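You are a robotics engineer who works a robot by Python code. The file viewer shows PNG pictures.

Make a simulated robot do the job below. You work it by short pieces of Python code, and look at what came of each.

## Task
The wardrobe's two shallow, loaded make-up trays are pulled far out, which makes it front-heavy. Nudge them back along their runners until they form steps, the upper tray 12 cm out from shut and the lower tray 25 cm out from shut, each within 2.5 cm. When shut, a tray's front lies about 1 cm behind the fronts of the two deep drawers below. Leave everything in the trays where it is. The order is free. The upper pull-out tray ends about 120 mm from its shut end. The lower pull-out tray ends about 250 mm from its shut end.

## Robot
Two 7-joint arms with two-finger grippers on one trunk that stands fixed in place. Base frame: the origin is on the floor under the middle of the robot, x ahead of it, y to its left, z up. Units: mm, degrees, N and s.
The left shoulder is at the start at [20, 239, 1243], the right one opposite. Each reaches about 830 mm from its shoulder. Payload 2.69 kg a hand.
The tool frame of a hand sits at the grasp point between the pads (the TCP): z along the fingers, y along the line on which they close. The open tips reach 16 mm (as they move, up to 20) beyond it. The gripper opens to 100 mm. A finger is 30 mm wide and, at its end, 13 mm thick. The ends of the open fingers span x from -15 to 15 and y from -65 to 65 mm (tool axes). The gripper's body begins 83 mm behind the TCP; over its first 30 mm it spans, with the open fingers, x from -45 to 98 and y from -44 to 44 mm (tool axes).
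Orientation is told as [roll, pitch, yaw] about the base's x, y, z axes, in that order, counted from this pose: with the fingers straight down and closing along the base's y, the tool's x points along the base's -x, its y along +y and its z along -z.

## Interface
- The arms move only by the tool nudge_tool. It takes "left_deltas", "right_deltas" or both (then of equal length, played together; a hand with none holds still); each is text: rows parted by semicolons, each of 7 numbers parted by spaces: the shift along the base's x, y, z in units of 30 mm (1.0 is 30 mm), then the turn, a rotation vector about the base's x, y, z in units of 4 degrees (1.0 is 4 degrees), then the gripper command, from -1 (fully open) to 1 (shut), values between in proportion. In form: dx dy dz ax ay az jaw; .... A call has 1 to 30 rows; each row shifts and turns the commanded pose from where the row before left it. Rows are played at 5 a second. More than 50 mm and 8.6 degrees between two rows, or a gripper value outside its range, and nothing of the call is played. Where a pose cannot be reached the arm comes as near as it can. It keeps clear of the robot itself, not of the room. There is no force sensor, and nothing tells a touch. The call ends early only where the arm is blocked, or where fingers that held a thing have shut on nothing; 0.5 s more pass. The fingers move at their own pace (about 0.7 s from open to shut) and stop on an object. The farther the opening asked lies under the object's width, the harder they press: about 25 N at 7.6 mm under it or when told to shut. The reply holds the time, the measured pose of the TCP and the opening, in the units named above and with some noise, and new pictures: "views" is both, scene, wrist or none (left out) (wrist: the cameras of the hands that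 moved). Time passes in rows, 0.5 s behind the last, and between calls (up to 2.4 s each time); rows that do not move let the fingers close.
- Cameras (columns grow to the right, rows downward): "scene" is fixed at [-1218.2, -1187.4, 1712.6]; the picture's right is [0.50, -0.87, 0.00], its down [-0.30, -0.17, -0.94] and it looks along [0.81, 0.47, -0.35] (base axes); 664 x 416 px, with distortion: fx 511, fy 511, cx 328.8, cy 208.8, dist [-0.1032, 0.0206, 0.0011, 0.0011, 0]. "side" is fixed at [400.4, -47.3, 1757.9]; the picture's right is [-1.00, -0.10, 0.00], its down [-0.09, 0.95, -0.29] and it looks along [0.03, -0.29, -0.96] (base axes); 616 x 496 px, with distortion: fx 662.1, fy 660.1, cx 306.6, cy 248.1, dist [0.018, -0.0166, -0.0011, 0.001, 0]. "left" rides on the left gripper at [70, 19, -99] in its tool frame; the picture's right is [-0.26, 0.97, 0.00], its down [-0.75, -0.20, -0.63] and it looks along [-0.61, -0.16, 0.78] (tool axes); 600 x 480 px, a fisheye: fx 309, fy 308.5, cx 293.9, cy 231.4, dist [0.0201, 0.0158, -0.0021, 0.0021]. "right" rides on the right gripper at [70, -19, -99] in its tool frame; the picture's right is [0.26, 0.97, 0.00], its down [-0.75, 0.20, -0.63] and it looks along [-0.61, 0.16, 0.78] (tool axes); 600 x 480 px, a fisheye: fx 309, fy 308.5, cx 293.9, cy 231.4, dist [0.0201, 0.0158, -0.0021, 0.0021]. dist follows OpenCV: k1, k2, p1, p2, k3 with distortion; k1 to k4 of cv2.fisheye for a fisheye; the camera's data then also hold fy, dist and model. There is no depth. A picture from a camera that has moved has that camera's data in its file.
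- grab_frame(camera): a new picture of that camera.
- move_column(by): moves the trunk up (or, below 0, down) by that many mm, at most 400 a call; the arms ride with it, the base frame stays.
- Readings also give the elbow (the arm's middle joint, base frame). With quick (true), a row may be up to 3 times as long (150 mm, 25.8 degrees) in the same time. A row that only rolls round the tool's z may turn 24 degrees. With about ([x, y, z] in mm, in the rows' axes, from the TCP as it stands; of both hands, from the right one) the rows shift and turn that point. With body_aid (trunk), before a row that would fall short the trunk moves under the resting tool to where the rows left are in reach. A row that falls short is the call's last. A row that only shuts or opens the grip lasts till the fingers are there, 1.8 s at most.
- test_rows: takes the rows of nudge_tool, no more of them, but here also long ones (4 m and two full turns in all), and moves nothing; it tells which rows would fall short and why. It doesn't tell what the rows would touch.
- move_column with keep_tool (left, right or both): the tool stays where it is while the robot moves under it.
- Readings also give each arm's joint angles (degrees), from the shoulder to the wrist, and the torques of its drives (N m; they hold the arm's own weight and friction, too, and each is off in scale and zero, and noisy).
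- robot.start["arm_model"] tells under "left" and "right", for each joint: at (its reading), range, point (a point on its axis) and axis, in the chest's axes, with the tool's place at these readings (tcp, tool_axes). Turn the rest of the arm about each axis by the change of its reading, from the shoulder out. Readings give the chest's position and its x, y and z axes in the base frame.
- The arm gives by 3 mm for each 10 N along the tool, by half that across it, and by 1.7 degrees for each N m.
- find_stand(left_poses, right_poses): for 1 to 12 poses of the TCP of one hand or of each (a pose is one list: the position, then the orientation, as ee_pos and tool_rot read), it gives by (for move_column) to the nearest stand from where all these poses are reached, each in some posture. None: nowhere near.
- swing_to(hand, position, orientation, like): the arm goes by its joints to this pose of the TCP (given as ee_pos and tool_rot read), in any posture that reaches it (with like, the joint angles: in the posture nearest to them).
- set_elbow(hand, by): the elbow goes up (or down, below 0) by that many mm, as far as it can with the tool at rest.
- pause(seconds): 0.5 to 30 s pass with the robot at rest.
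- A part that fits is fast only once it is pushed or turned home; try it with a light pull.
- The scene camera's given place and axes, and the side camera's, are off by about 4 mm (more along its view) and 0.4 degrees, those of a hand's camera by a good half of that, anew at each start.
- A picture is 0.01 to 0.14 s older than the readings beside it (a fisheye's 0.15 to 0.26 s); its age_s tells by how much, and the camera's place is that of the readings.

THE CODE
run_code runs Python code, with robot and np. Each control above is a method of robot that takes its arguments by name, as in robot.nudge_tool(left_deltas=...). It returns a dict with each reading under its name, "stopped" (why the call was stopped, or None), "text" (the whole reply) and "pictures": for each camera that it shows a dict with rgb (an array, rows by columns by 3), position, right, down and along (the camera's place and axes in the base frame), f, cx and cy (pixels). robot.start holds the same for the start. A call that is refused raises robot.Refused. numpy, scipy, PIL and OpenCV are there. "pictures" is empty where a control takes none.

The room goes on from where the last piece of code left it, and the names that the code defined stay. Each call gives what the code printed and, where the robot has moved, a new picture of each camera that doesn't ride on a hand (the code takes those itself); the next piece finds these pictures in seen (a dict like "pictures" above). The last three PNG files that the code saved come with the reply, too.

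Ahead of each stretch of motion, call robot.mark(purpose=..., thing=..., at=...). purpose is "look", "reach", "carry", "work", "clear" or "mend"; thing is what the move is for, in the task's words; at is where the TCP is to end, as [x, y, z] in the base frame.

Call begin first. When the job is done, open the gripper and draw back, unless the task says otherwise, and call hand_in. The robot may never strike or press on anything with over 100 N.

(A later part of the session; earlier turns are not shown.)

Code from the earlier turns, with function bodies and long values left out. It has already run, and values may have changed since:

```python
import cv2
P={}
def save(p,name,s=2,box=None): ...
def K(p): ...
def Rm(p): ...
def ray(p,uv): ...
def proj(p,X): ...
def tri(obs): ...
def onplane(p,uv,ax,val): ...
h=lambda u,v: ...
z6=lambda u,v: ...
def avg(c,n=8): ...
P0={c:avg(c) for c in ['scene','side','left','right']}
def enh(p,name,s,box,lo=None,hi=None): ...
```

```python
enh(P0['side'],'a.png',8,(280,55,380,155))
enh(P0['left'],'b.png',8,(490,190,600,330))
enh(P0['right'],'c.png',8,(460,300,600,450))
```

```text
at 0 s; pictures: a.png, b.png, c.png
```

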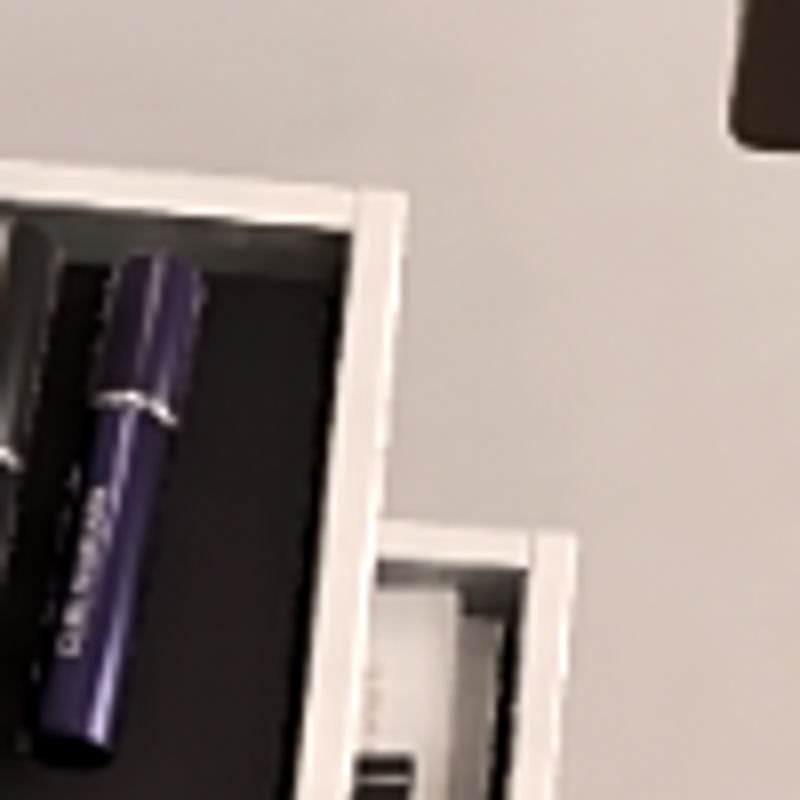

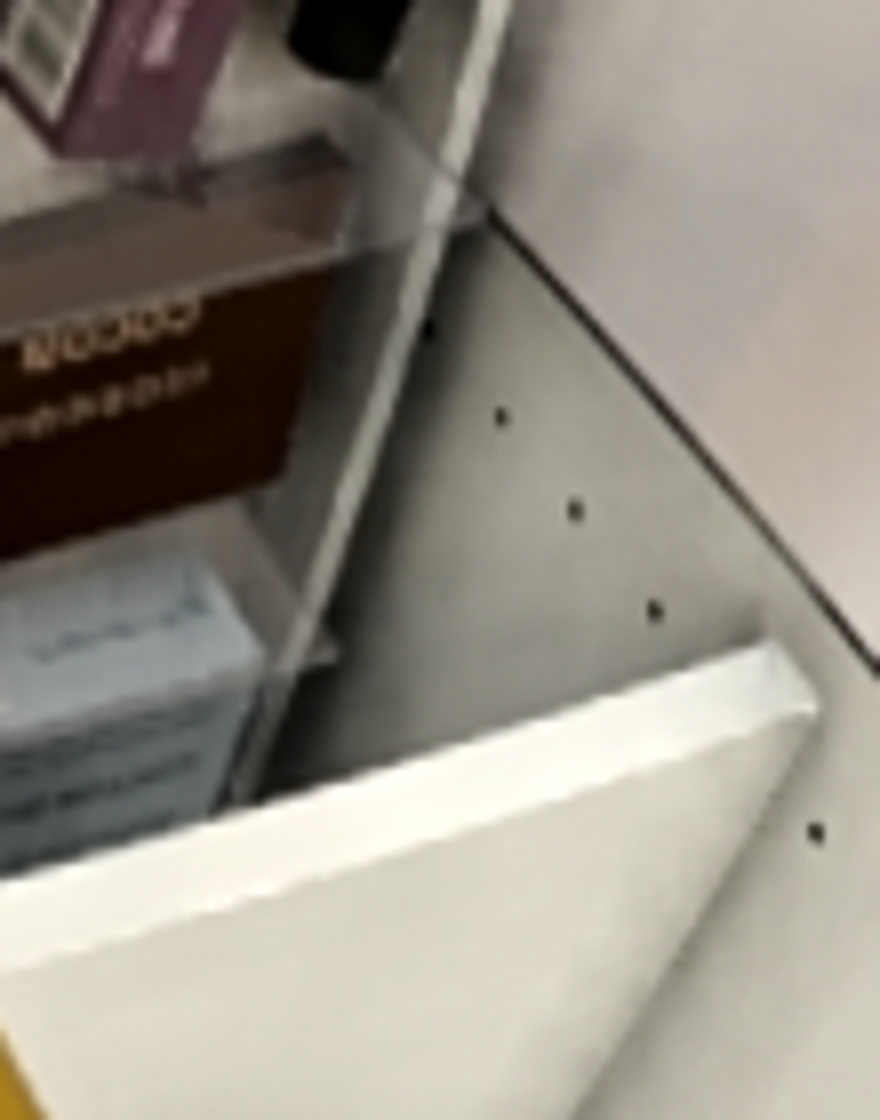

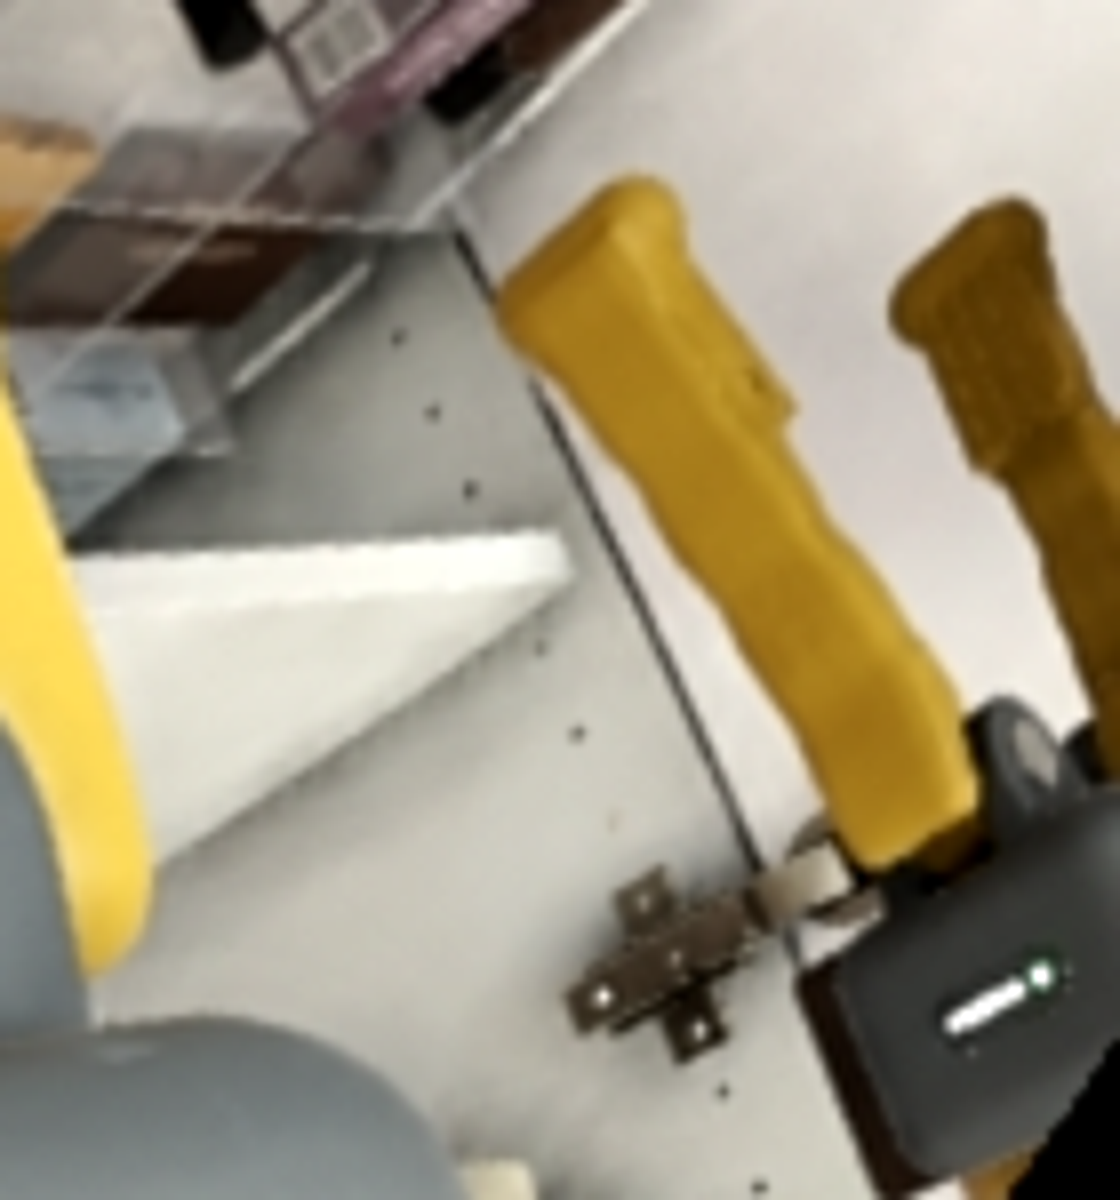

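```python
from scipy.optimize import least_squares
from scipy.spatial.transform import Rotation as Rot
def Z(x0,y0,s): return lambda u,v:(x0+u/s-.5,y0+v/s-.5)
sa=Z(230,230,10); sb=Z(340,220,8); s6=Z(230,150,6); lc=Z(0,120,5); ra=Z(110,50,8); rb=Z(480,170,8); la=Z(480,0,8)
da=Z(280,55,8); lb=Z(490,190,8); rc=Z(460,300,8); h2=Z(0,0,2)
init=dict(psi=0,xu=415,xl=374,zu=888,zl=760,ht=36,yr=-569,yl=385,xs=745,zs=1026,ts=18,ysr=-575,ysl=390,xd=750,zd=330,gap=0)
# obs: (cam key, uv, (x,y,z) expressions; None = free along this axis)
O=[('scene',sb(466,278),('xu','yr','zu')),('scene',sb(463,350),('xu','yr','zu-ht')),
('scene',sb(420,557),('xl','yr','zl')),('scene',sb(417,625),('xl','yr','zl-ht')),
('scene',sa(340,30),('xu',None,'zu-ht')),('scene',sa(990,185),('xu',None,'zu-ht')),
('scene',sa(200,305),('xl',None,'zl-ht')),('scene',sa(990,515),('xl',None,'zl-ht')),
('scene',s6(1100,292),('xs',None,'zs-ts')),('scene',s6(340,167),('xs',None,'zs-ts')),
('scene',sa(268,578),('xd','yl+gap','zd')),('scene',sb(520,896),('xd',None,'zd')),('scene',sa(990,797),('xd',None,'zd')),
('left',lc(5,372),('xu','yr','zu')),('left',lc(150,130),('xl','yr','zl')),('left',lc(347,1203),('xs','ysr','zs')),('left',lc(360,1167),('xs','ysr','zs-ts')),
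('left',la(775,295),('xu','yl','zu')),('left',la(645,263),('xu','yl','zu-ht')),('left',la(330,18),('xl','yl','zl')),
('left',lb(820,705),('xs','ysl','zs')),('left',lb(770,640),('xs','ysl','zs-ts')),
('right',ra(180,543),('xu','yr','zu')),('right',ra(265,482),('xu','yr','zu-ht')),('right',ra(458,183),('xl','yr','zl')),('right',ra(512,150),('xl','yr','zl-ht')),
('right',rb(875,595),('xu','yl','zu')),('right',rb(810,520),('xu','yl','zu-ht')),('right',rb(707,243),('xl','yl','zl')),('right',rb(650,190),('xl','yl','zl-ht')),
('right',rc(577,575),('xs','ysl','zs')),('right',rc(555,531),('xs','ysl','zs-ts')),
('right',h2(560,720),('xs',None,'zs-ts')),('left',h2(700,662),('xs',None,'zs-ts')),
('side',da(408,192),('xu','yr','zu')),('side',da(578,535),('xl','yr','zl')),
('side',h2(598,820),('xu',None,'zu')),('side',h2(643,970),('xl',None,'zl')),
('side',h2(176,2),('xs',None,'zs-ts')),('side',h2(3,775),('xs',None,'zs-ts')),
]
PIC=dict(P0); MOUNT={k:k for k in P0}
def adj(p,d):
    q=dict(p); R=Rot.from_rotvec(np.radians(d[3:])).as_matrix()@Rm(p)
    q['right'],q['down'],q['along']=R; q['position']=np.array(p['position'])+Rm(p).T@d[:3]; return q
cams=['scene','side','left','right']
def fit(O,init,verbose=True):
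    names=list(init); free=[i for i,o in enumerate(O) if None in o[2]]
    def W(v,X): 
        c,s=np.cos(np.radians(v['psi'])),np.sin(np.radians(v['psi'])); x,y=X[0]-600,X[1]+90
        return np.array([600+c*x-s*y,-90+s*x+c*y,X[2]])
    f0=[]
    for i in free:
        c,uv,e=O[i]; k=e.index(None); o,d=ray(PIC[c],uv)
        A=np.array([0 if t is None else eval(t,{},init) for t in e],float); u=np.eye(3)[k]
        f0.append(np.linalg.lstsq(np.c_[u,-d],o-A,rcond=None)[0][0])
    x0=np.r_[[init[n] for n in names],np.zeros(24),f0]; n=len(names)
    def res(x):
        v=dict(zip(names,x[:n])); D={c:x[n+6*j:n+6*j+6] for j,c in enumerate(cams)}
        Q={k:adj(PIC[k],D[MOUNT[k]]) for k in PIC}; r=[]; fi=dict(zip(free,x[n+24:]))
        for i,(c,uv,e) in enumerate(O):
            X=[fi[i] if t is None else eval(t,{},v) for t in e]
            r+=list((proj(Q[c],W(v,X))[0]-uv)/0.5)
        for c in cams:
            s=1 if c in('scene','side') else .6
            r+=list(D[c]/(s*np.array([3,3,5,.3,.3,.3])))
        r.append(v['gap']/4)
        return np.array(r)
    S=least_squares(res,x0,loss='soft_l1',f_scale=2); C=np.linalg.pinv(S.jac.T@S.jac); sd=np.sqrt(np.diag(C))
    v=dict(zip(names,S.x[:n])); D={c:S.x[n+6*j:n+6*j+6] for j,c in enumerate(cams)}
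    if verbose:
        print({k:(round(float(v[k]),1),round(float(sd[i]),1)) for i,k in enumerate(names)})
        for c in cams: print(c,D[c].round(2))
        r=res(S.x)[:2*len(O)].reshape(-1,2)*.5; print('rms',r.std(),[(i,O[i][0],r[i].round(1).tolist()) for i in range(len(O)) if np.abs(r[i]).max()>.8])
    return v,D
V,D=fit(O,init)
```

```text
{'psi': (0.1, 0.1), 'xu': (412.7, 1.9), 'xl': (372.9, 2.0), 'zu': (894.9, 2.7), 'zl': (768.9, 3.1), 'ht': (34.2, 0.8), 'yr': (-569.1, 2.4), 'yl': (366.6, 3.1), 'xs': (740.6, 3.4), 'zs': (1029.9, 2.9), 'ts': (18.6, 0.8), 'ysr': (-586.5, 4.7), 'ysl': (380.3, 3.6), 'xd': (743.2, 10.3), 'zd': (345.6, 8.8), 'gap': (-0.0, 4.0)}
scene [ 1.01  0.43 -2.01 -0.3  -0.52 -0.23]
side [ 0.61  0.07 -0.23  0.04 -0.13 -0.02]
left [-1.2  -1.12 -0.6  -0.04  0.1   0.14]
right [ 0.89  2.    2.01  0.11 -0.03 -0.08]
rms 0.23880015998121773 [(0, 'scene', [-0.1, 0.9])]
at 0 s; pictures: none, as the robot has not moved
```

```python
Q0={c:adj(P0[c],D[c]) for c in cams}
print('lash',tri([(Q0['scene'],s6(722,707)),(Q0['right'],h2(556,233))]),tri([(Q0['scene'],s6(572,680)),(Q0['right'],h2(689,266))]))
print('palette',tri([(Q0['scene'],s6(530,675)),(Q0['right'],h2(722,281)),(Q0['left'],h2(328,198))]))
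print('polish',tri([(Q0['scene'],s6(897,793)),(Q0['right'],h2(403,189))]))
def rows_from(poses,start,jaws):
    # poses: list of (x,y,z,roll,pitch,yaw)
    out=[];prev=np.array(start,float)
    for p,j in zip(poses,jaws):
        p=np.array(p,float)
        rv=(Rot.from_euler('xyz',p[3:],degrees=True)*Rot.from_euler('xyz',prev[3:],degrees=True).inv()).as_rotvec(degrees=True)
        out.append(' '.join('%.4f'%t for t in list((p[:3]-prev[:3])/30)+list(rv/4)+[j])); prev=p
    return '; '.join(out)
def bez(ctrl,n,ramp=.3):
    from math import comb
    C=np.array(ctrl,float);m=len(C)-1;t=np.linspace(0,1,400)
    B=sum(comb(m,i)*(t**i*(1-t)**(m-i))[:,None]*C[i] for i in range(m+1))
    s=np.r_[0,np.cumsum(np.linalg.norm(np.diff(B[:,:3],axis=0),axis=1))];s/=s[-1]
    u=(np.arange(n)+.5)/n; vel=np.sin(np.pi/2*np.clip(np.minimum(u,1-u)/ramp,0,1)); q=np.cumsum(vel)/vel.sum()
    return np.array([np.interp(q,s,B[:,k]) for k in range(C.shape[1])]).T
cur=np.r_[robot.start['right_ee_pos'],robot.start['right_tool_rot']]
YP=-230
A=bez([cur,[325,-300,1020,0,-25,0],[300,YP,770,0,-66,0],[335,YP,752,0,-72,0]],15)
print(A.round(0))
rowsA=rows_from(A,cur,np.clip(np.linspace(-.7,2.5,15),-1,1))
t=robot.test_rows(right_deltas=rowsA+'; '+rows_from([[490,YP,752,0,-72,0],[365,YP,770,0,-68,0],[365,YP,880,0,-45,0],[620,YP,880,0,-45,0]],A[-1],[1]*4))
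print(t['text'])
```

```text
lash (array([ 403.3, -373.9,  800.9]), [[-0.4, 0.1], [-0.2, 0.1]]) (array([ 404.2, -261.9,  793.6]), [[0.1, 0.1], [0.0, -0.0]])
palette (array([ 410.3, -227.4,  785.5]), [[0.6, 0.3], [0.5, -0.4], [0.0, 0.6]])
polish (array([ 400.7, -504.5,  772.8]), [[0.2, -0.0], [0.1, -0.0]])
[[ 327. -369. 1170.    0.   -0.    0.]
 [ 327. -361. 1152.    0.   -3.    0.]
 [ 326. -350. 1125.    0.   -7.    0.]
 [ 324. -336. 1092.    0.  -13.    0.]
 [ 323. -323. 1056.    0.  -19.    0.]
 [ 321. -310. 1020.    0.  -25.    0.]
 [ 320. -297.  983.    0.  -31.    0.]
 [ 318. -285.  947.    0.  -37.    0.]
 [ 317. -273.  910.    0.  -43.    0.]
 [ 317. -262.  874.    0.  -50.    0.]
 [ 317. -251.  837.    0.  -56.    0.]
 [ 319. -242.  802.    0.  -62.    0.]
 [ 323. -234.  774.    0.  -67.    0.]
 [ 330. -231.  756.    0.  -71.    0.]
 [ 335. -230.  752.    0.  -72.    0.]]
right hand would fall short: row 6, 7, 8, 9, 10, 11, 12, 13, 14, 15, 16 (row 6: joint 4 at its end (1 is at the shoulder); short by 37.0 mm and 6.0 degrees; another posture of the arm reaches the last pose; with body_aid the robot looks for a place from which the rows are in reach)
at 0 s; pictures: scene, side
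```

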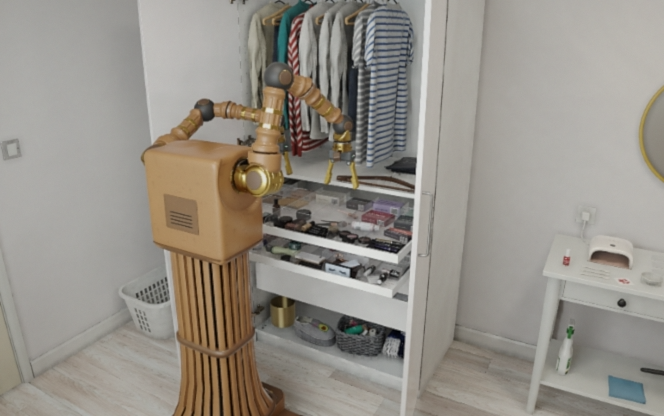

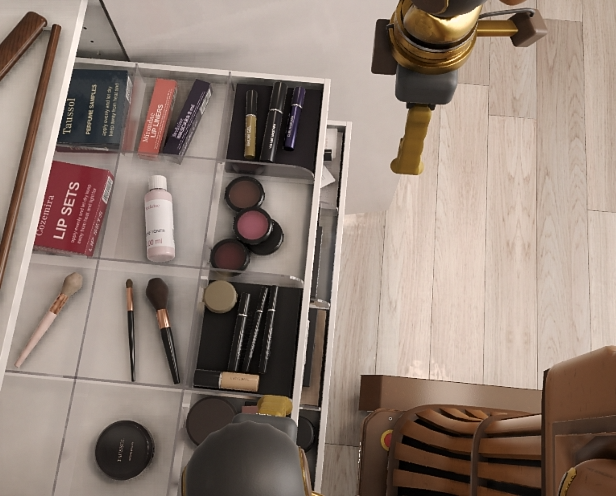

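```python
def wristdist(A):
    out=[]
    for p in A:
        z=Rot.from_euler('xyz',p[3:],degrees=True).apply([0,0,-1]); out.append(np.linalg.norm(p[:3]-205*z-[20,-240,1243]))
    return np.round(out)
for YP in (-230,-260):
    A=bez([cur,[365,-335,1000,0,0,0],[325,YP-35,860,0,-30,0],[335,YP,752,0,-70,0]],17,.22)
    print(A.round(0),wristdist(A),np.abs(np.diff(A[:,4])).max())
    rowsA=rows_from(A,cur,np.clip(np.linspace(-.7,2.5,len(A)),-1,1))
    t=robot.test_rows(right_deltas=rowsA+'; '+rows_from([[490,YP,752,0,-70,0],[365,YP,770,0,-66,0],[375,YP,880,0,-45,0],[620,YP,880,0,-45,0]],A[-1],[1]*4))
    print(t['text'], [k for k in t])
```

```text
[[ 3.280e+02 -3.700e+02  1.170e+03  0.000e+00  1.000e+00  0.000e+00]
 [ 3.320e+02 -3.670e+02  1.152e+03  0.000e+00  1.000e+00  0.000e+00]
 [ 3.360e+02 -3.600e+02  1.126e+03  0.000e+00 -0.000e+00  0.000e+00]
 [ 3.400e+02 -3.520e+02  1.096e+03  0.000e+00 -2.000e+00  0.000e+00]
 [ 3.420e+02 -3.440e+02  1.066e+03  0.000e+00 -4.000e+00  0.000e+00]
 [ 3.430e+02 -3.340e+02  1.036e+03  0.000e+00 -6.000e+00  0.000e+00]
 [ 3.440e+02 -3.250e+02  1.006e+03  0.000e+00 -1.000e+01  0.000e+00]
 [ 3.430e+02 -3.140e+02  9.770e+02  0.000e+00 -1.400e+01  0.000e+00]
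 [ 3.420e+02 -3.030e+02  9.470e+02  0.000e+00 -1.800e+01  0.000e+00]
 [ 3.400e+02 -2.920e+02  9.180e+02  0.000e+00 -2.400e+01  0.000e+00]
 [ 3.380e+02 -2.810e+02  8.890e+02  0.000e+00 -3.000e+01  0.000e+00]
 [ 3.360e+02 -2.700e+02  8.600e+02  0.000e+00 -3.700e+01  0.000e+00]
 [ 3.340e+02 -2.580e+02  8.300e+02  0.000e+00 -4.500e+01  0.000e+00]
 [ 3.330e+02 -2.470e+02  8.010e+02  0.000e+00 -5.300e+01  0.000e+00]
 [ 3.340e+02 -2.380e+02  7.760e+02  0.000e+00 -6.200e+01  0.000e+00]
 [ 3.340e+02 -2.320e+02  7.580e+02  0.000e+00 -6.800e+01  0.000e+00]
 [ 3.350e+02 -2.300e+02  7.520e+02  0.000e+00 -7.000e+01  0.000e+00]] [363. 358. 349. 339. 327. 315. 304. 292. 284. 280. 282. 294. 317. 352.
 393. 426. 438.] 8.647918823764776
every row is in reach ['stopped', 'text', 'every row is in reach', 'pictures']
[[ 3.280e+02 -3.710e+02  1.170e+03  0.000e+00  1.000e+00  0.000e+00]
 [ 3.320e+02 -3.670e+02  1.153e+03  0.000e+00  1.000e+00  0.000e+00]
 [ 3.360e+02 -3.610e+02  1.127e+03  0.000e+00 -0.000e+00  0.000e+00]
 [ 3.390e+02 -3.550e+02  1.097e+03  0.000e+00 -1.000e+00  0.000e+00]
 [ 3.420e+02 -3.480e+02  1.067e+03  0.000e+00 -3.000e+00  0.000e+00]
 [ 3.430e+02 -3.410e+02  1.037e+03  0.000e+00 -6.000e+00  0.000e+00]
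 [ 3.440e+02 -3.330e+02  1.008e+03  0.000e+00 -9.000e+00  0.000e+00]
 [ 3.430e+02 -3.260e+02  9.780e+02  0.000e+00 -1.300e+01  0.000e+00]
 [ 3.420e+02 -3.180e+02  9.480e+02  0.000e+00 -1.800e+01  0.000e+00]
 [ 3.400e+02 -3.100e+02  9.180e+02  0.000e+00 -2.400e+01  0.000e+00]
 [ 3.380e+02 -3.020e+02  8.890e+02  0.000e+00 -3.000e+01  0.000e+00]
 [ 3.360e+02 -2.930e+02  8.590e+02  0.000e+00 -3.700e+01  0.000e+00]
 [ 3.340e+02 -2.840e+02  8.300e+02  0.000e+00 -4.500e+01  0.000e+00]
 [ 3.330e+02 -2.750e+02  8.010e+02  0.000e+00 -5.300e+01  0.000e+00]
 [ 3.340e+02 -2.670e+02  7.750e+02  0.000e+00 -6.200e+01  0.000e+00]
 [ 3.340e+02 -2.620e+02  7.580e+02  0.000e+00 -6.800e+01  0.000e+00]
 [ 3.350e+02 -2.600e+02  7.520e+02  0.000e+00 -7.000e+01  0.000e+00]] [363. 358. 350. 340. 329. 318. 306. 296. 288. 283. 286. 297. 320. 355.
 395. 427. 439.] 8.687710853355618
every row is in reach ['stopped', 'text', 'every row is in reach', 'pictures']
at 0 s; pictures: scene, side
```

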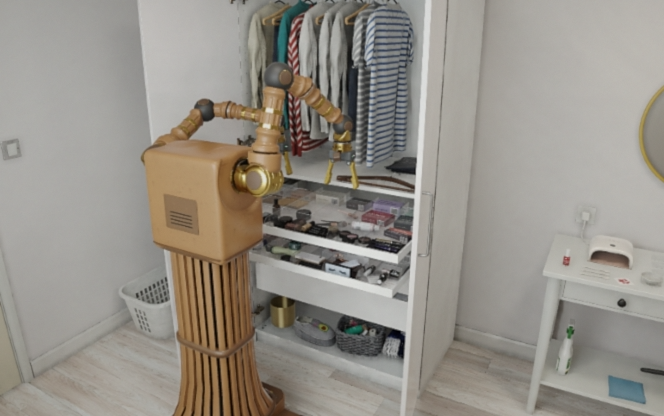

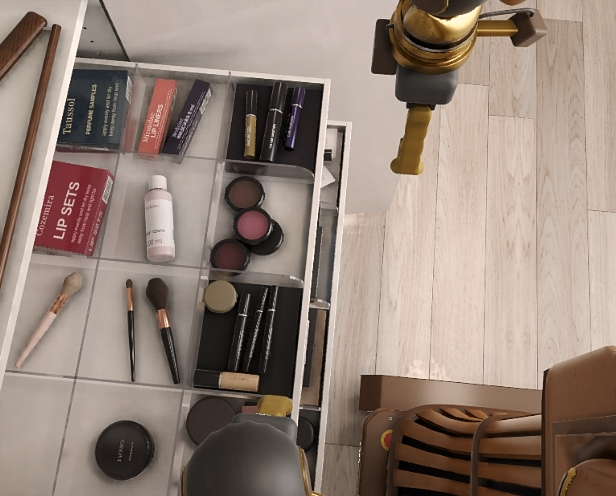

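```python
np.set_printoptions(suppress=True)
YP=-235
A=bez([cur,[365,-335,1000,0,0,0],[315,YP-35,860,0,-33,0],[330,YP,752,0,-70,0]],19,.25)
print(wristdist(A),np.abs(np.diff(A[:,4])).max())
rowsA=rows_from(A,cur,np.clip(np.linspace(-.7,2.5,len(A)),-1,1))
t=robot.test_rows(right_deltas=rowsA); print(t['text'])
if t['text'].startswith('every row'):
    robot.mark(purpose='reach',thing='lower make-up tray',at=[330,YP,752])
    r=robot.nudge_tool(right_deltas=rowsA); print(r['text'])
    P1={c:avg(c,6) for c in cams}
    save(P1['right'],'right.png',2)
```

```text
[363. 360. 353. 344. 333. 322. 310. 298. 287. 278. 274. 275. 285. 305.
 334. 370. 404. 428. 437.] 7.445165458295733
every row is in reach
t: 4.8
left_ee_pos: [430.5, -18.7, 1149.4]
left_tool_rot: [0.1, 0.1, 0.0]
left_grip_width: 100.0
left_joint angles: [118.6, 8.9, 75.7, 90.0, 117.7, 81.6, -104.6]
left_joint torques: [14.02, 2.62, 7.31, -3.84, 0.14, -0.06, 0.03]
left_elbow: [303.7, 264.1, 1392.2]
right_ee_pos: [328.3, -234.9, 752.7]
right_tool_rot: [0.7, -69.9, -0.5]
right_grip_width: 0.0
right_joint angles: [60.2, 18.3, 17.1, 103.8, -21.7, 107.8, -21.2]
right_joint torques: [7.7, 1.66, 1.5, 2.3, -0.23, 0.73, -0.1]
right_elbow: [275.3, -335.9, 1067.2]
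right joints allow a turn about the tool's z of: [230.0, -140.0]
trunk travel left (down, up): [-469.0, 221.0]
chest position: [21.7, -0.9, 1241.3]
chest axes: [[0.9999, 0.0, -0.0173], [0.0, 1.0, 0.0], [0.0173, 0.0, 0.9999]]
at 5 s; pictures: scene, side, right.png
```

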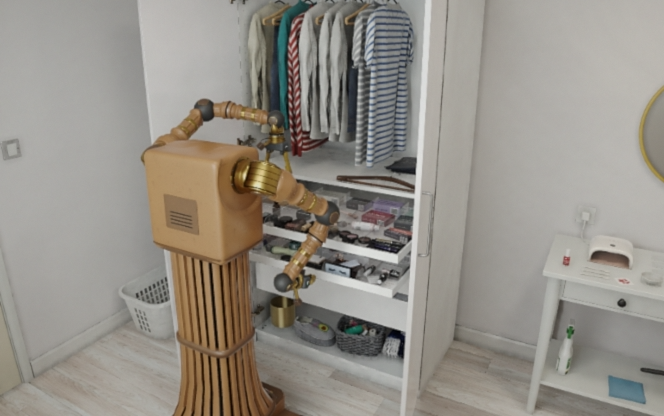

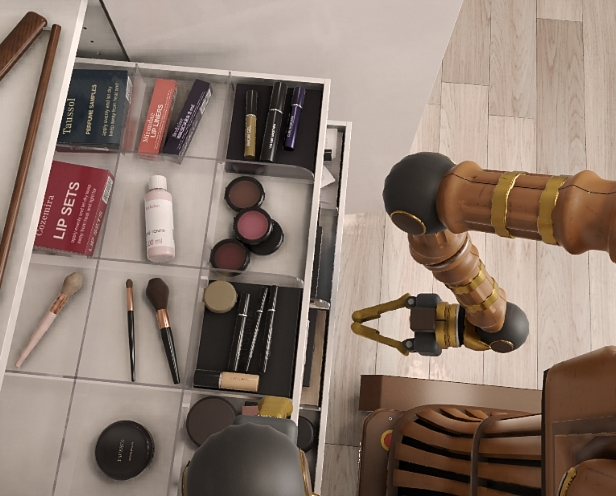

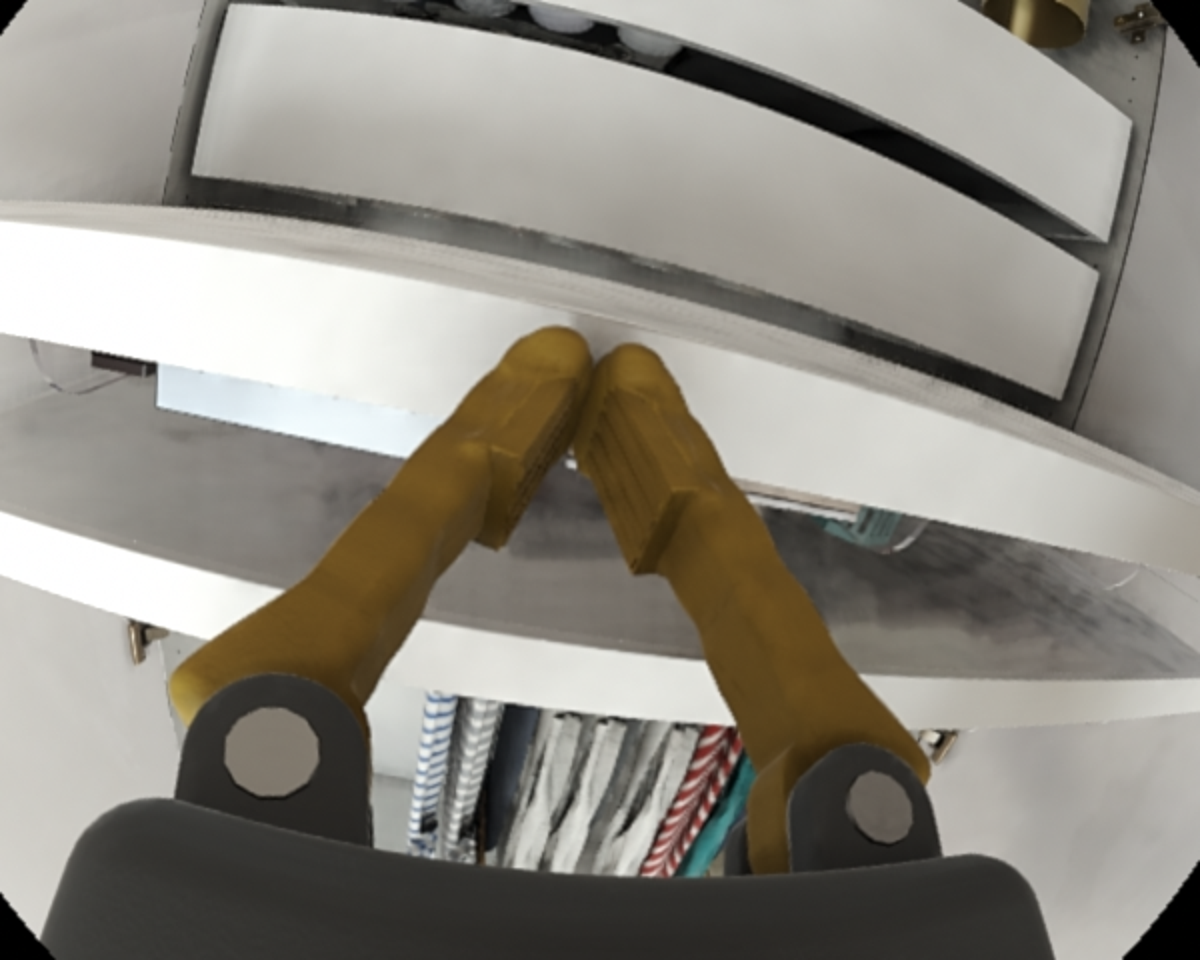

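```python
enh(P1['right'],'a.png',8,(60,0,180,120))
enh(P1['right'],'b.png',6,(470,0,600,230))
```

```text
at 5 s; pictures: a.png, b.png
```

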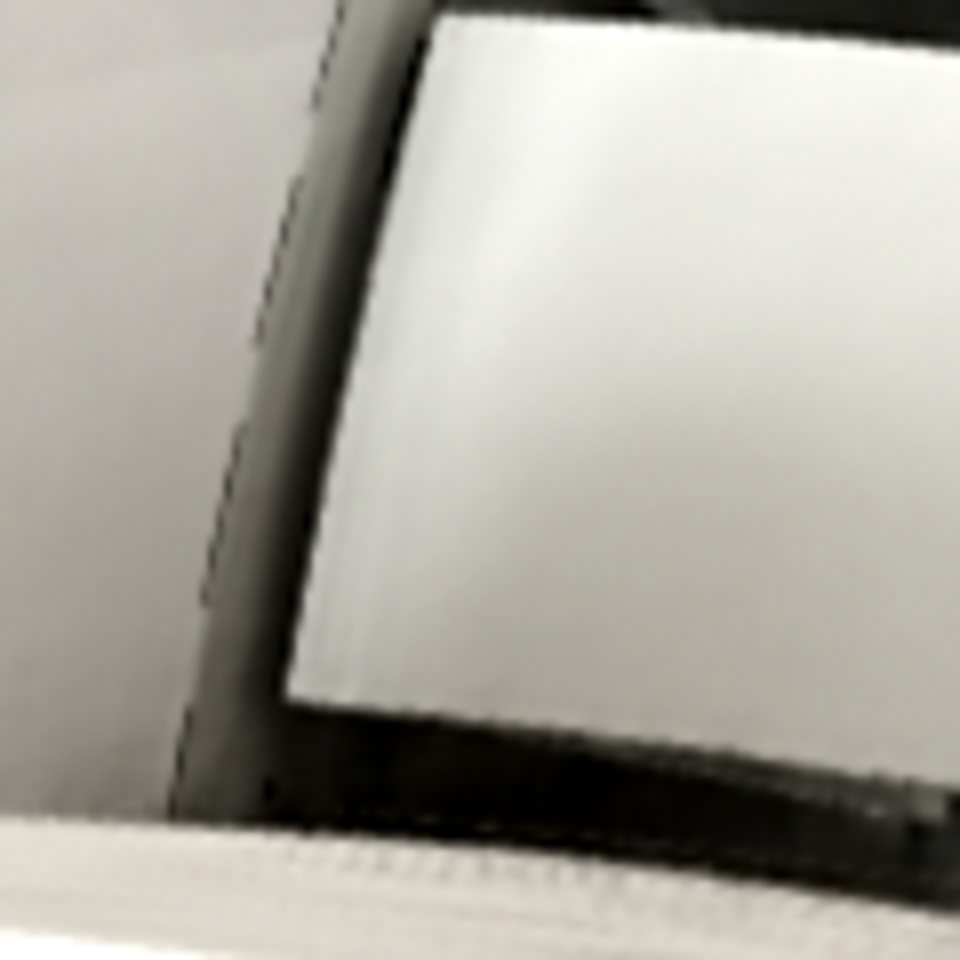

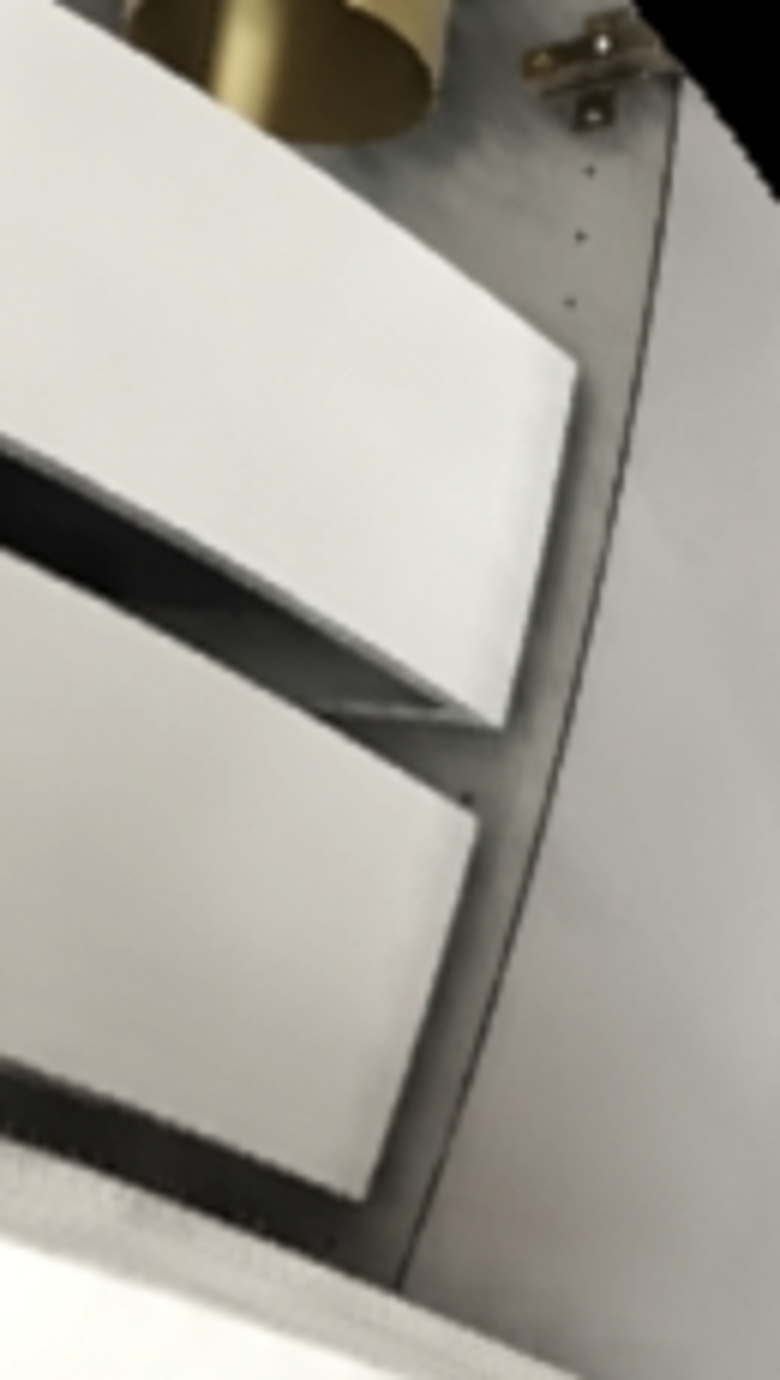

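```python
PIC['r1']=P1['right']; MOUNT['r1']='right'
qa=Z(60,0,8); qb=Z(470,0,6)
O1=O+[('r1',qa(437,14),('xd','yr-gap','zd2')),('r1',qa(284,697),('xd','yr-gap','zd2+hd')),
('r1',qb(578,360),('xd','yl+gap','zd')),('r1',qb(503,724),('xd','yl+gap','zd+hd')),
('r1',qb(479,820),('xd','yl+gap','zd2')),('r1',qb(365,1202),('xd','yl+gap','zd2+hd')),
('r1',qb(55,2),('xd',None,'zd')),('r1',h2(670,74),('xd',None,'zd2')),
('scene',sb(540,657),('xd',None,'zd+hd')),('scene',sb(500,590),('xd',None,'zd2')),
('r1',h2(760,493),('xl',None,'zl')),('r1',h2(120,356),('xl',None,'zl')),('r1',h2(200,248),('xl',None,'zl-ht')),
('r1',h2(600,716),('xu',None,'zu')),('r1',h2(600,649),('xu',None,'zu-ht')),('r1',h2(100,539),('xu',None,'zu-ht')),
]
init1=dict(V,zd2=540,hd=160)
V1,D1=fit(O1,init1)
```

```text
{'psi': (0.2, 0.1), 'xu': (410.6, 0.9), 'xl': (370.6, 1.1), 'zu': (895.8, 1.4), 'zl': (770.4, 1.2), 'ht': (35.0, 0.5), 'yr': (-568.0, 2.0), 'yl': (363.6, 2.7), 'xs': (738.0, 2.3), 'zs': (1029.2, 1.8), 'ts': (18.4, 0.8), 'ysr': (-586.5, 4.5), 'ysl': (378.3, 3.3), 'xd': (745.8, 3.6), 'zd': (341.4, 3.6), 'gap': (6.1, 2.9), 'zd2': (540.9, 2.3), 'hd': (160.8, 1.5)}
scene [ 1.   -0.72 -1.14 -0.25 -0.48 -0.22]
side [ 1.27  0.18  1.35  0.04 -0.2   0.08]
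left [-2.88 -2.5  -0.83 -0.1   0.09  0.22]
right [ 2.09  1.2   1.91  0.04 -0.01 -0.  ]
rms 0.3468694308936987 [(18, 'left', [-0.9, 0.1]), (47, 'r1', [-0.2, 1.1]), (50, 'r1', [0.2, -1.8]), (51, 'r1', [-0.2, 1.6])]
at 5 s; pictures: none, as the robot has not moved
```

```python
def push_steps(total,lead,vmax=12):
    tail=[9,7,5,3,1.5]; rest=total-sum(lead)-sum(tail); n=int(np.ceil(rest/vmax))
    return lead+[rest/n]*n+tail
st=push_steps(156,[4,6,6,5,5,5,6,8,10])
print(np.round(st,1),len(st))
rows='; '.join('%.4f 0 0 0 0 0 1'%(s/30) for s in st)
robot.mark(purpose='work',thing='lower make-up tray',at=[486,YP,752])
r=robot.nudge_tool(right_deltas=rows); print(r['text'])
P2={c:avg(c,6) for c in cams}
save(P2['right'],'right.png',2)
enh(P2['scene'],'b.png',8,(290,200,440,330),30,230)
```

```text
[ 4.   6.   6.   5.   5.   5.   6.   8.  10.  10.8 10.8 10.8 10.8 10.8
 10.8 10.8  9.   7.   5.   3.   1.5] 21
t: 9.2
left_ee_pos: [430.3, -18.7, 1149.6]
left_tool_rot: [0.1, 0.1, 0.0]
left_grip_width: 100.0
left_joint angles: [118.6, 8.9, 75.7, 90.0, 117.7, 81.6, -104.6]
left_joint torques: [14.23, 2.77, 7.08, -3.82, 0.17, -0.03, 0.03]
left_elbow: [303.7, 264.1, 1392.2]
right_ee_pos: [482.5, -233.8, 751.6]
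right_tool_rot: [0.8, -69.9, -0.6]
right_grip_width: 0.0
right_joint angles: [70.6, 16.3, 19.8, 87.9, -15.7, 82.7, -18.3]
right_joint torques: [12.31, 0.17, 3.19, -0.85, -0.42, 0.88, -0.05]
right_elbow: [305.8, -317.3, 1114.7]
right joints allow a turn about the tool's z of: [260.0, -150.0]
trunk travel left (down, up): [-469.0, 221.0]
chest position: [21.5, -0.9, 1241.3]
chest axes: [[0.9999, 0.0, -0.0171], [0.0, 1.0, 0.0001], [0.0171, -0.0001, 0.9999]]
at 12 s; pictures: scene, side, right.png, b.png
```

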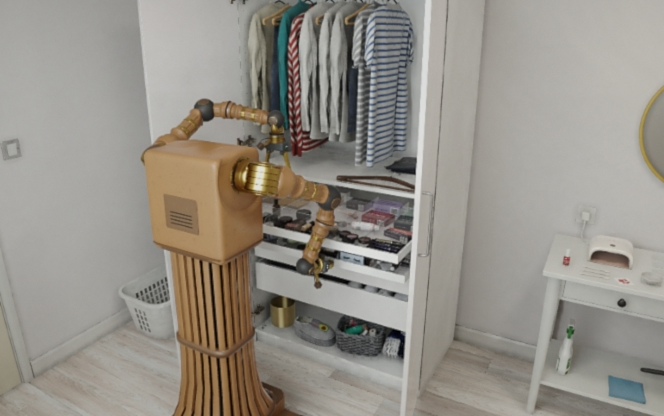

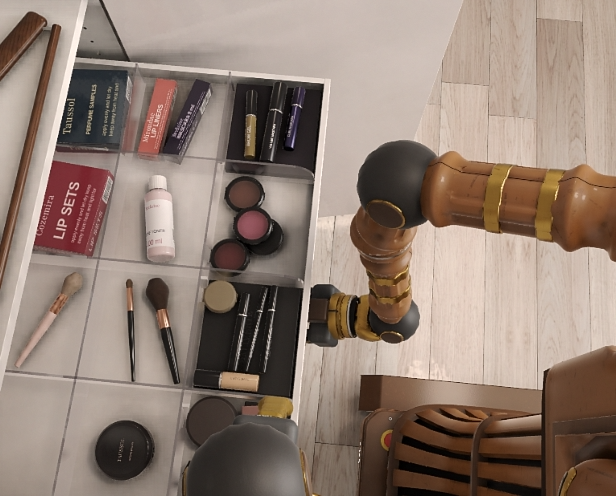

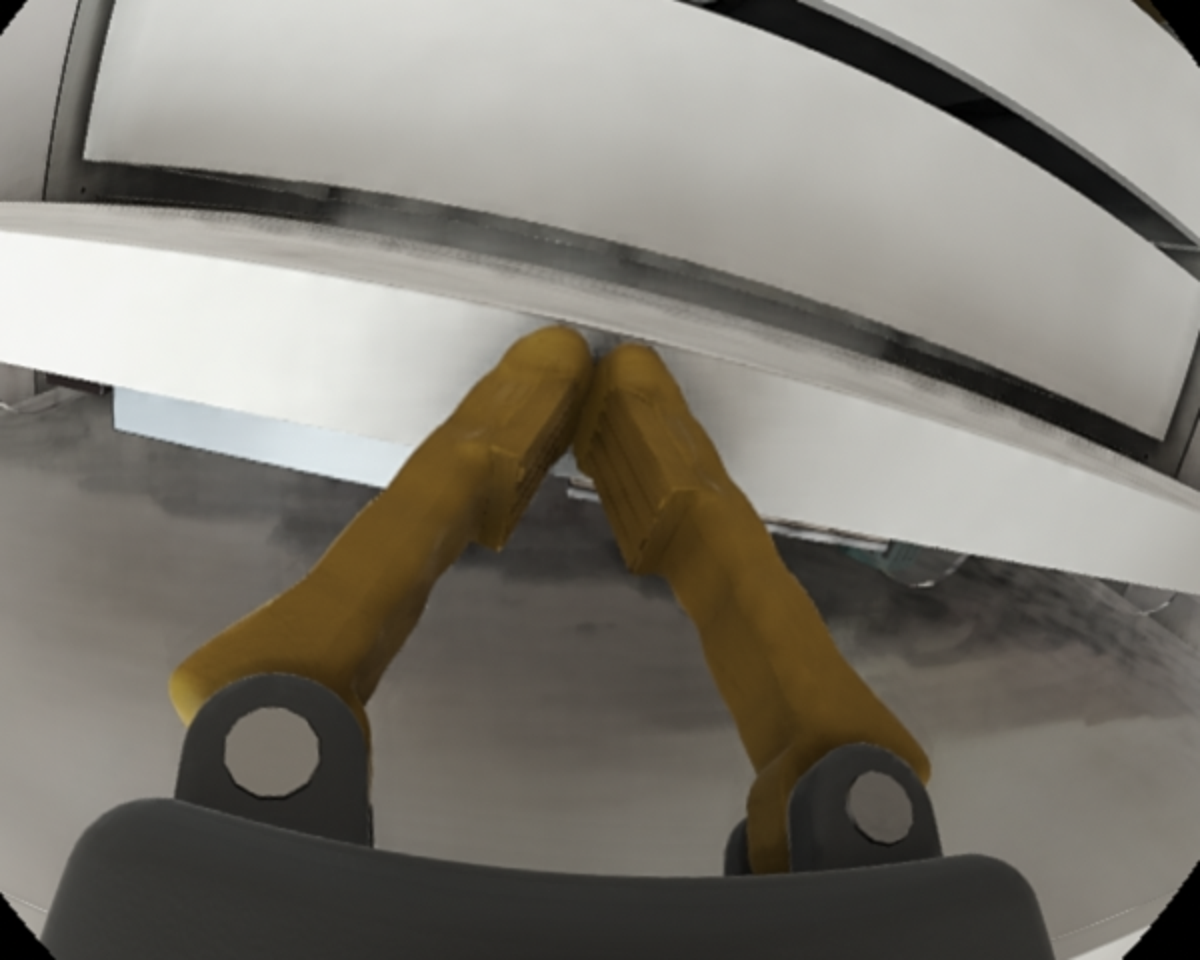

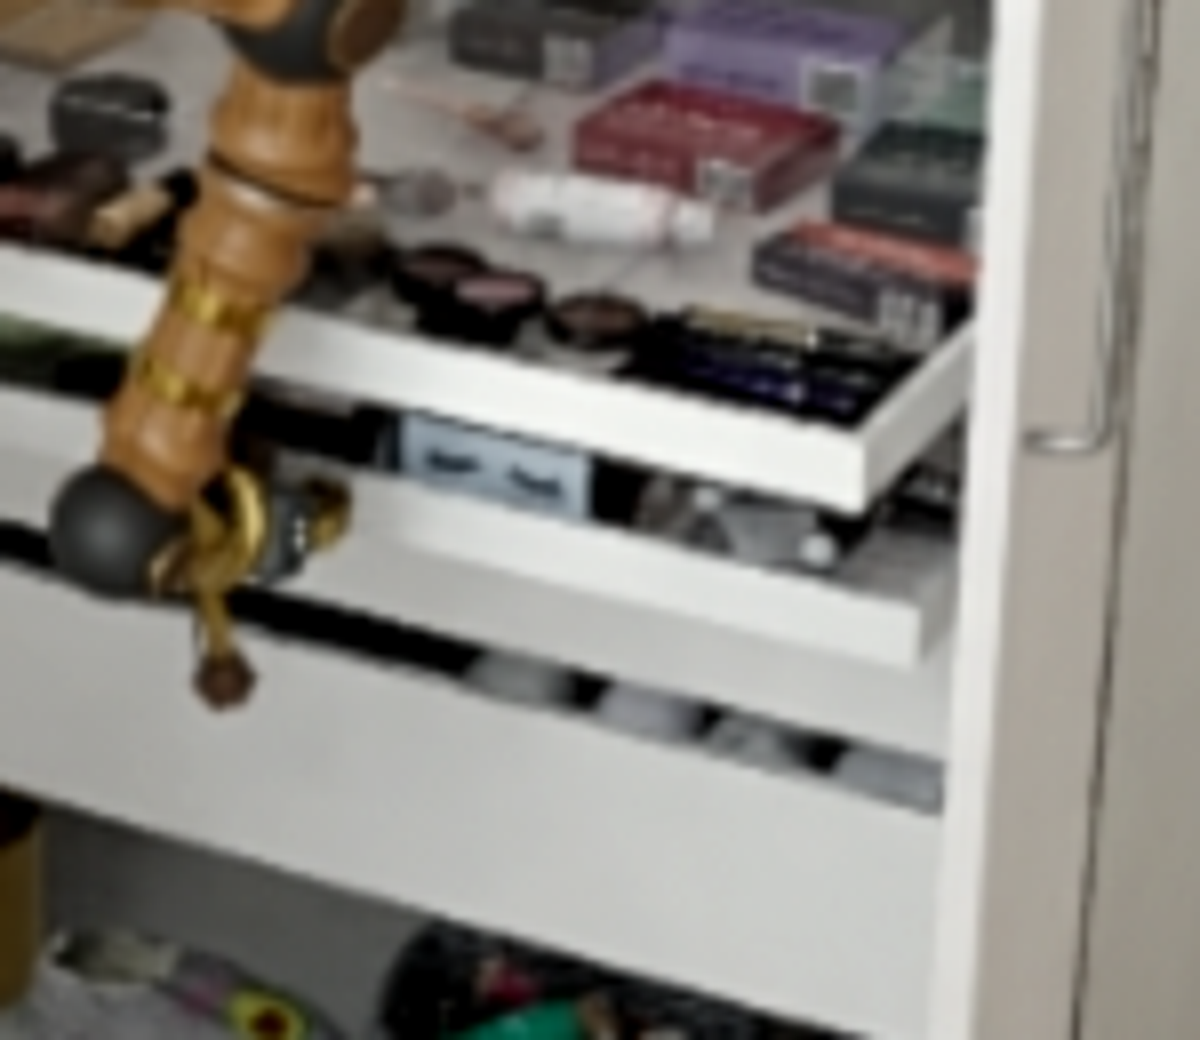

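```python
PIC['r2']=P2['right']; MOUNT['r2']='right'
sc=Z(290,200,8)
O2=O1+[('r2',h2(83,159),('xd','yr-gap','zd2+hd')),('r2',h2(1162,441),('xd','yl+gap','zd2+hd')),('r2',h2(940,109),('xd',None,'zd2')),
('r2',h2(60,375),('xl2',None,'zl')),('r2',h2(1000,560),('xl2',None,'zl')),('r2',h2(700,354),('xl2',None,'zl-ht')),
('scene',sc(920,606),('xl2','yr','zl')),('scene',sc(916,668),('xl2','yr','zl-ht'))]
V2,D2=fit(O2,dict(V1,xl2=503))
print('lower out',V2['xd']+10-V2['xl2'])
c0=[486,YP,752,0,-70,0]
B=bez([c0,[385,YP,752,0,-70,0],[335,YP,760,0,-68,0],[345,YP+15,865,0,-50,0],[370,YP+20,880,0,-45,0]],13,.3)
print(B.round(0),wristdist(B))
# clearance of the hand's upper outline to the upper tray's front board
def clear(p):
    R=Rot.from_euler('xyz',p[3:],degrees=True).as_matrix()@np.diag([-1,1,-1])
    pts=np.array([[-15,0,z] for z in np.linspace(20,-83,15)]+[[-52,0,z] for z in np.linspace(-83,-250,15)]+[[15,0,20]])@R.T+p[:3]
    dx=np.maximum(411-pts[:,0],0); dz=np.maximum(np.maximum(860-pts[:,2],pts[:,2]-896),0)
    return np.hypot(dx,dz).min()
print([round(clear(p)) for p in B])
rowsB=rows_from(B,c0,[1]*len(B))
print(robot.test_rows(right_deltas=rowsB+'; 4 0 0 0 0 0 1; 4.3 0 0 0 0 0 1')['text'])
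```

```text
{'psi': (0.1, 0.0), 'xu': (410.4, 0.8), 'xl': (370.4, 1.1), 'zu': (895.1, 1.3), 'zl': (769.1, 1.1), 'ht': (35.5, 0.4), 'yr': (-568.9, 1.9), 'yl': (366.0, 2.3), 'xs': (738.8, 2.2), 'zs': (1028.9, 1.8), 'ts': (18.6, 0.8), 'ysr': (-587.1, 4.4), 'ysl': (380.2, 3.1), 'xd': (746.6, 2.3), 'zd': (340.1, 2.7), 'gap': (5.3, 2.1), 'zd2': (539.9, 1.9), 'hd': (161.5, 1.1), 'xl2': (504.2, 1.6)}
scene [ 0.95  0.11 -3.3  -0.25 -0.5  -0.19]
side [ 1.28  0.17 -0.26  0.05 -0.22  0.03]
left [-1.94 -2.42 -1.33 -0.14  0.12  0.17]
right [ 1.71  0.3   1.38  0.06 -0.   -0.08]
rms 0.4130030932077963 [(18, 'left', [-1.0, 0.1]), (47, 'r1', [-0.2, 1.1]), (50, 'r1', [0.2, -2.6]), (51, 'r1', [-0.2, 1.4]), (52, 'r1', [0.1, -1.4]), (61, 'r2', [-0.2, 1.3])]
lower out 252.36587190758644
[[ 481. -235.  752.    0.  -70.    0.]
 [ 468. -235.  752.    0.  -70.    0.]
 [ 449. -235.  753.    0.  -70.    0.]
 [ 427. -235.  755.    0.  -69.    0.]
 [ 404. -234.  760.    0.  -69.    0.]
 [ 383. -233.  769.    0.  -67.    0.]
 [ 367. -231.  784.    0.  -64.    0.]
 [ 356. -228.  804.    0.  -60.    0.]
 [ 353. -225.  826.    0.  -56.    0.]
 [ 354. -221.  848.    0.  -52.    0.]
 [ 360. -218.  866.    0.  -48.    0.]
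 [ 367. -216.  877.    0.  -46.    0.]
 [ 370. -215.  880.    0.  -45.    0.]] [499. 492. 482. 468. 452. 431. 404. 373. 344. 320. 305. 300. 300.]
[26, 30, 37, 52, 68, 80, 73, 61, 47, 34, 26, 20, 16]
every row is in reach
at 12 s; pictures: scene, side
```

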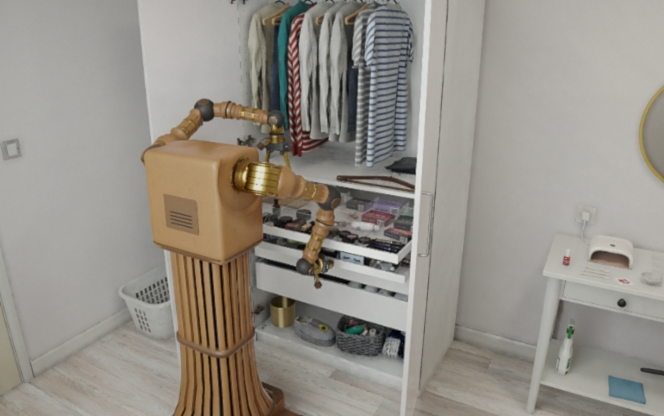

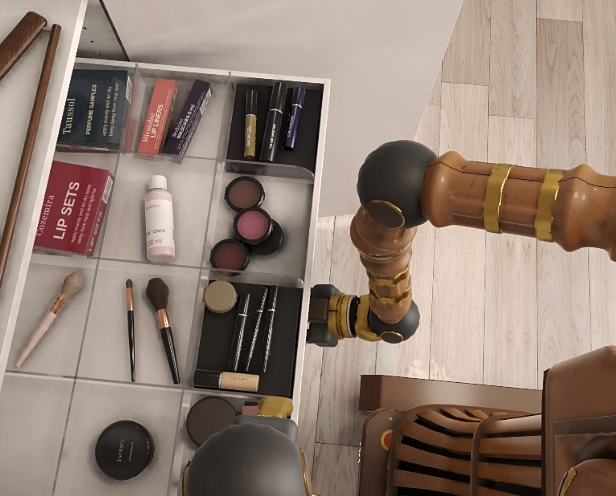

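```python
B=bez([c0,[385,YP,752,0,-70,0],[335,YP,760,0,-68,0],[345,YP+15,865,0,-50,0],[370,YP+20,881,0,-45,0]],12,.3)
rowsB=rows_from(B,c0,[1]*len(B))
robot.mark(purpose='reach',thing='upper make-up tray',at=[370,YP+20,881])
r=robot.nudge_tool(right_deltas=rowsB,views='wrist'); print(r['text'])
save(r['pictures']['right'],'right.png',2)
```

```text
t: 15.0
left_ee_pos: [430.6, -18.7, 1149.5]
left_tool_rot: [0.1, 0.1, 0.0]
left_grip_width: 100.0
left_joint angles: [118.6, 8.9, 75.7, 90.0, 117.7, 81.6, -104.6]
left_joint torques: [13.93, 2.7, 7.32, -3.9, 0.15, -0.09, -0.02]
left_elbow: [303.7, 264.1, 1392.2]
right_ee_pos: [368.7, -212.6, 881.2]
right_tool_rot: [0.3, -44.9, -0.3]
right_grip_width: 0.0
right_joint angles: [99.4, 24.8, 19.6, 137.0, 1.9, 79.6, -31.3]
right_joint torques: [8.84, 0.4, 2.89, 1.98, -0.39, 0.5, 0.0]
right_elbow: [314.7, -366.6, 1262.0]
right joints allow a turn about the tool's z of: [300.0, -100.0]
trunk travel left (down, up): [-469.0, 221.0]
chest position: [21.7, -0.9, 1241.2]
chest axes: [[0.9998, 0.0, -0.0173], [0.0, 1.0, 0.0], [0.0173, 0.0, 0.9998]]
at 15 s; pictures: scene, side, right.png
```

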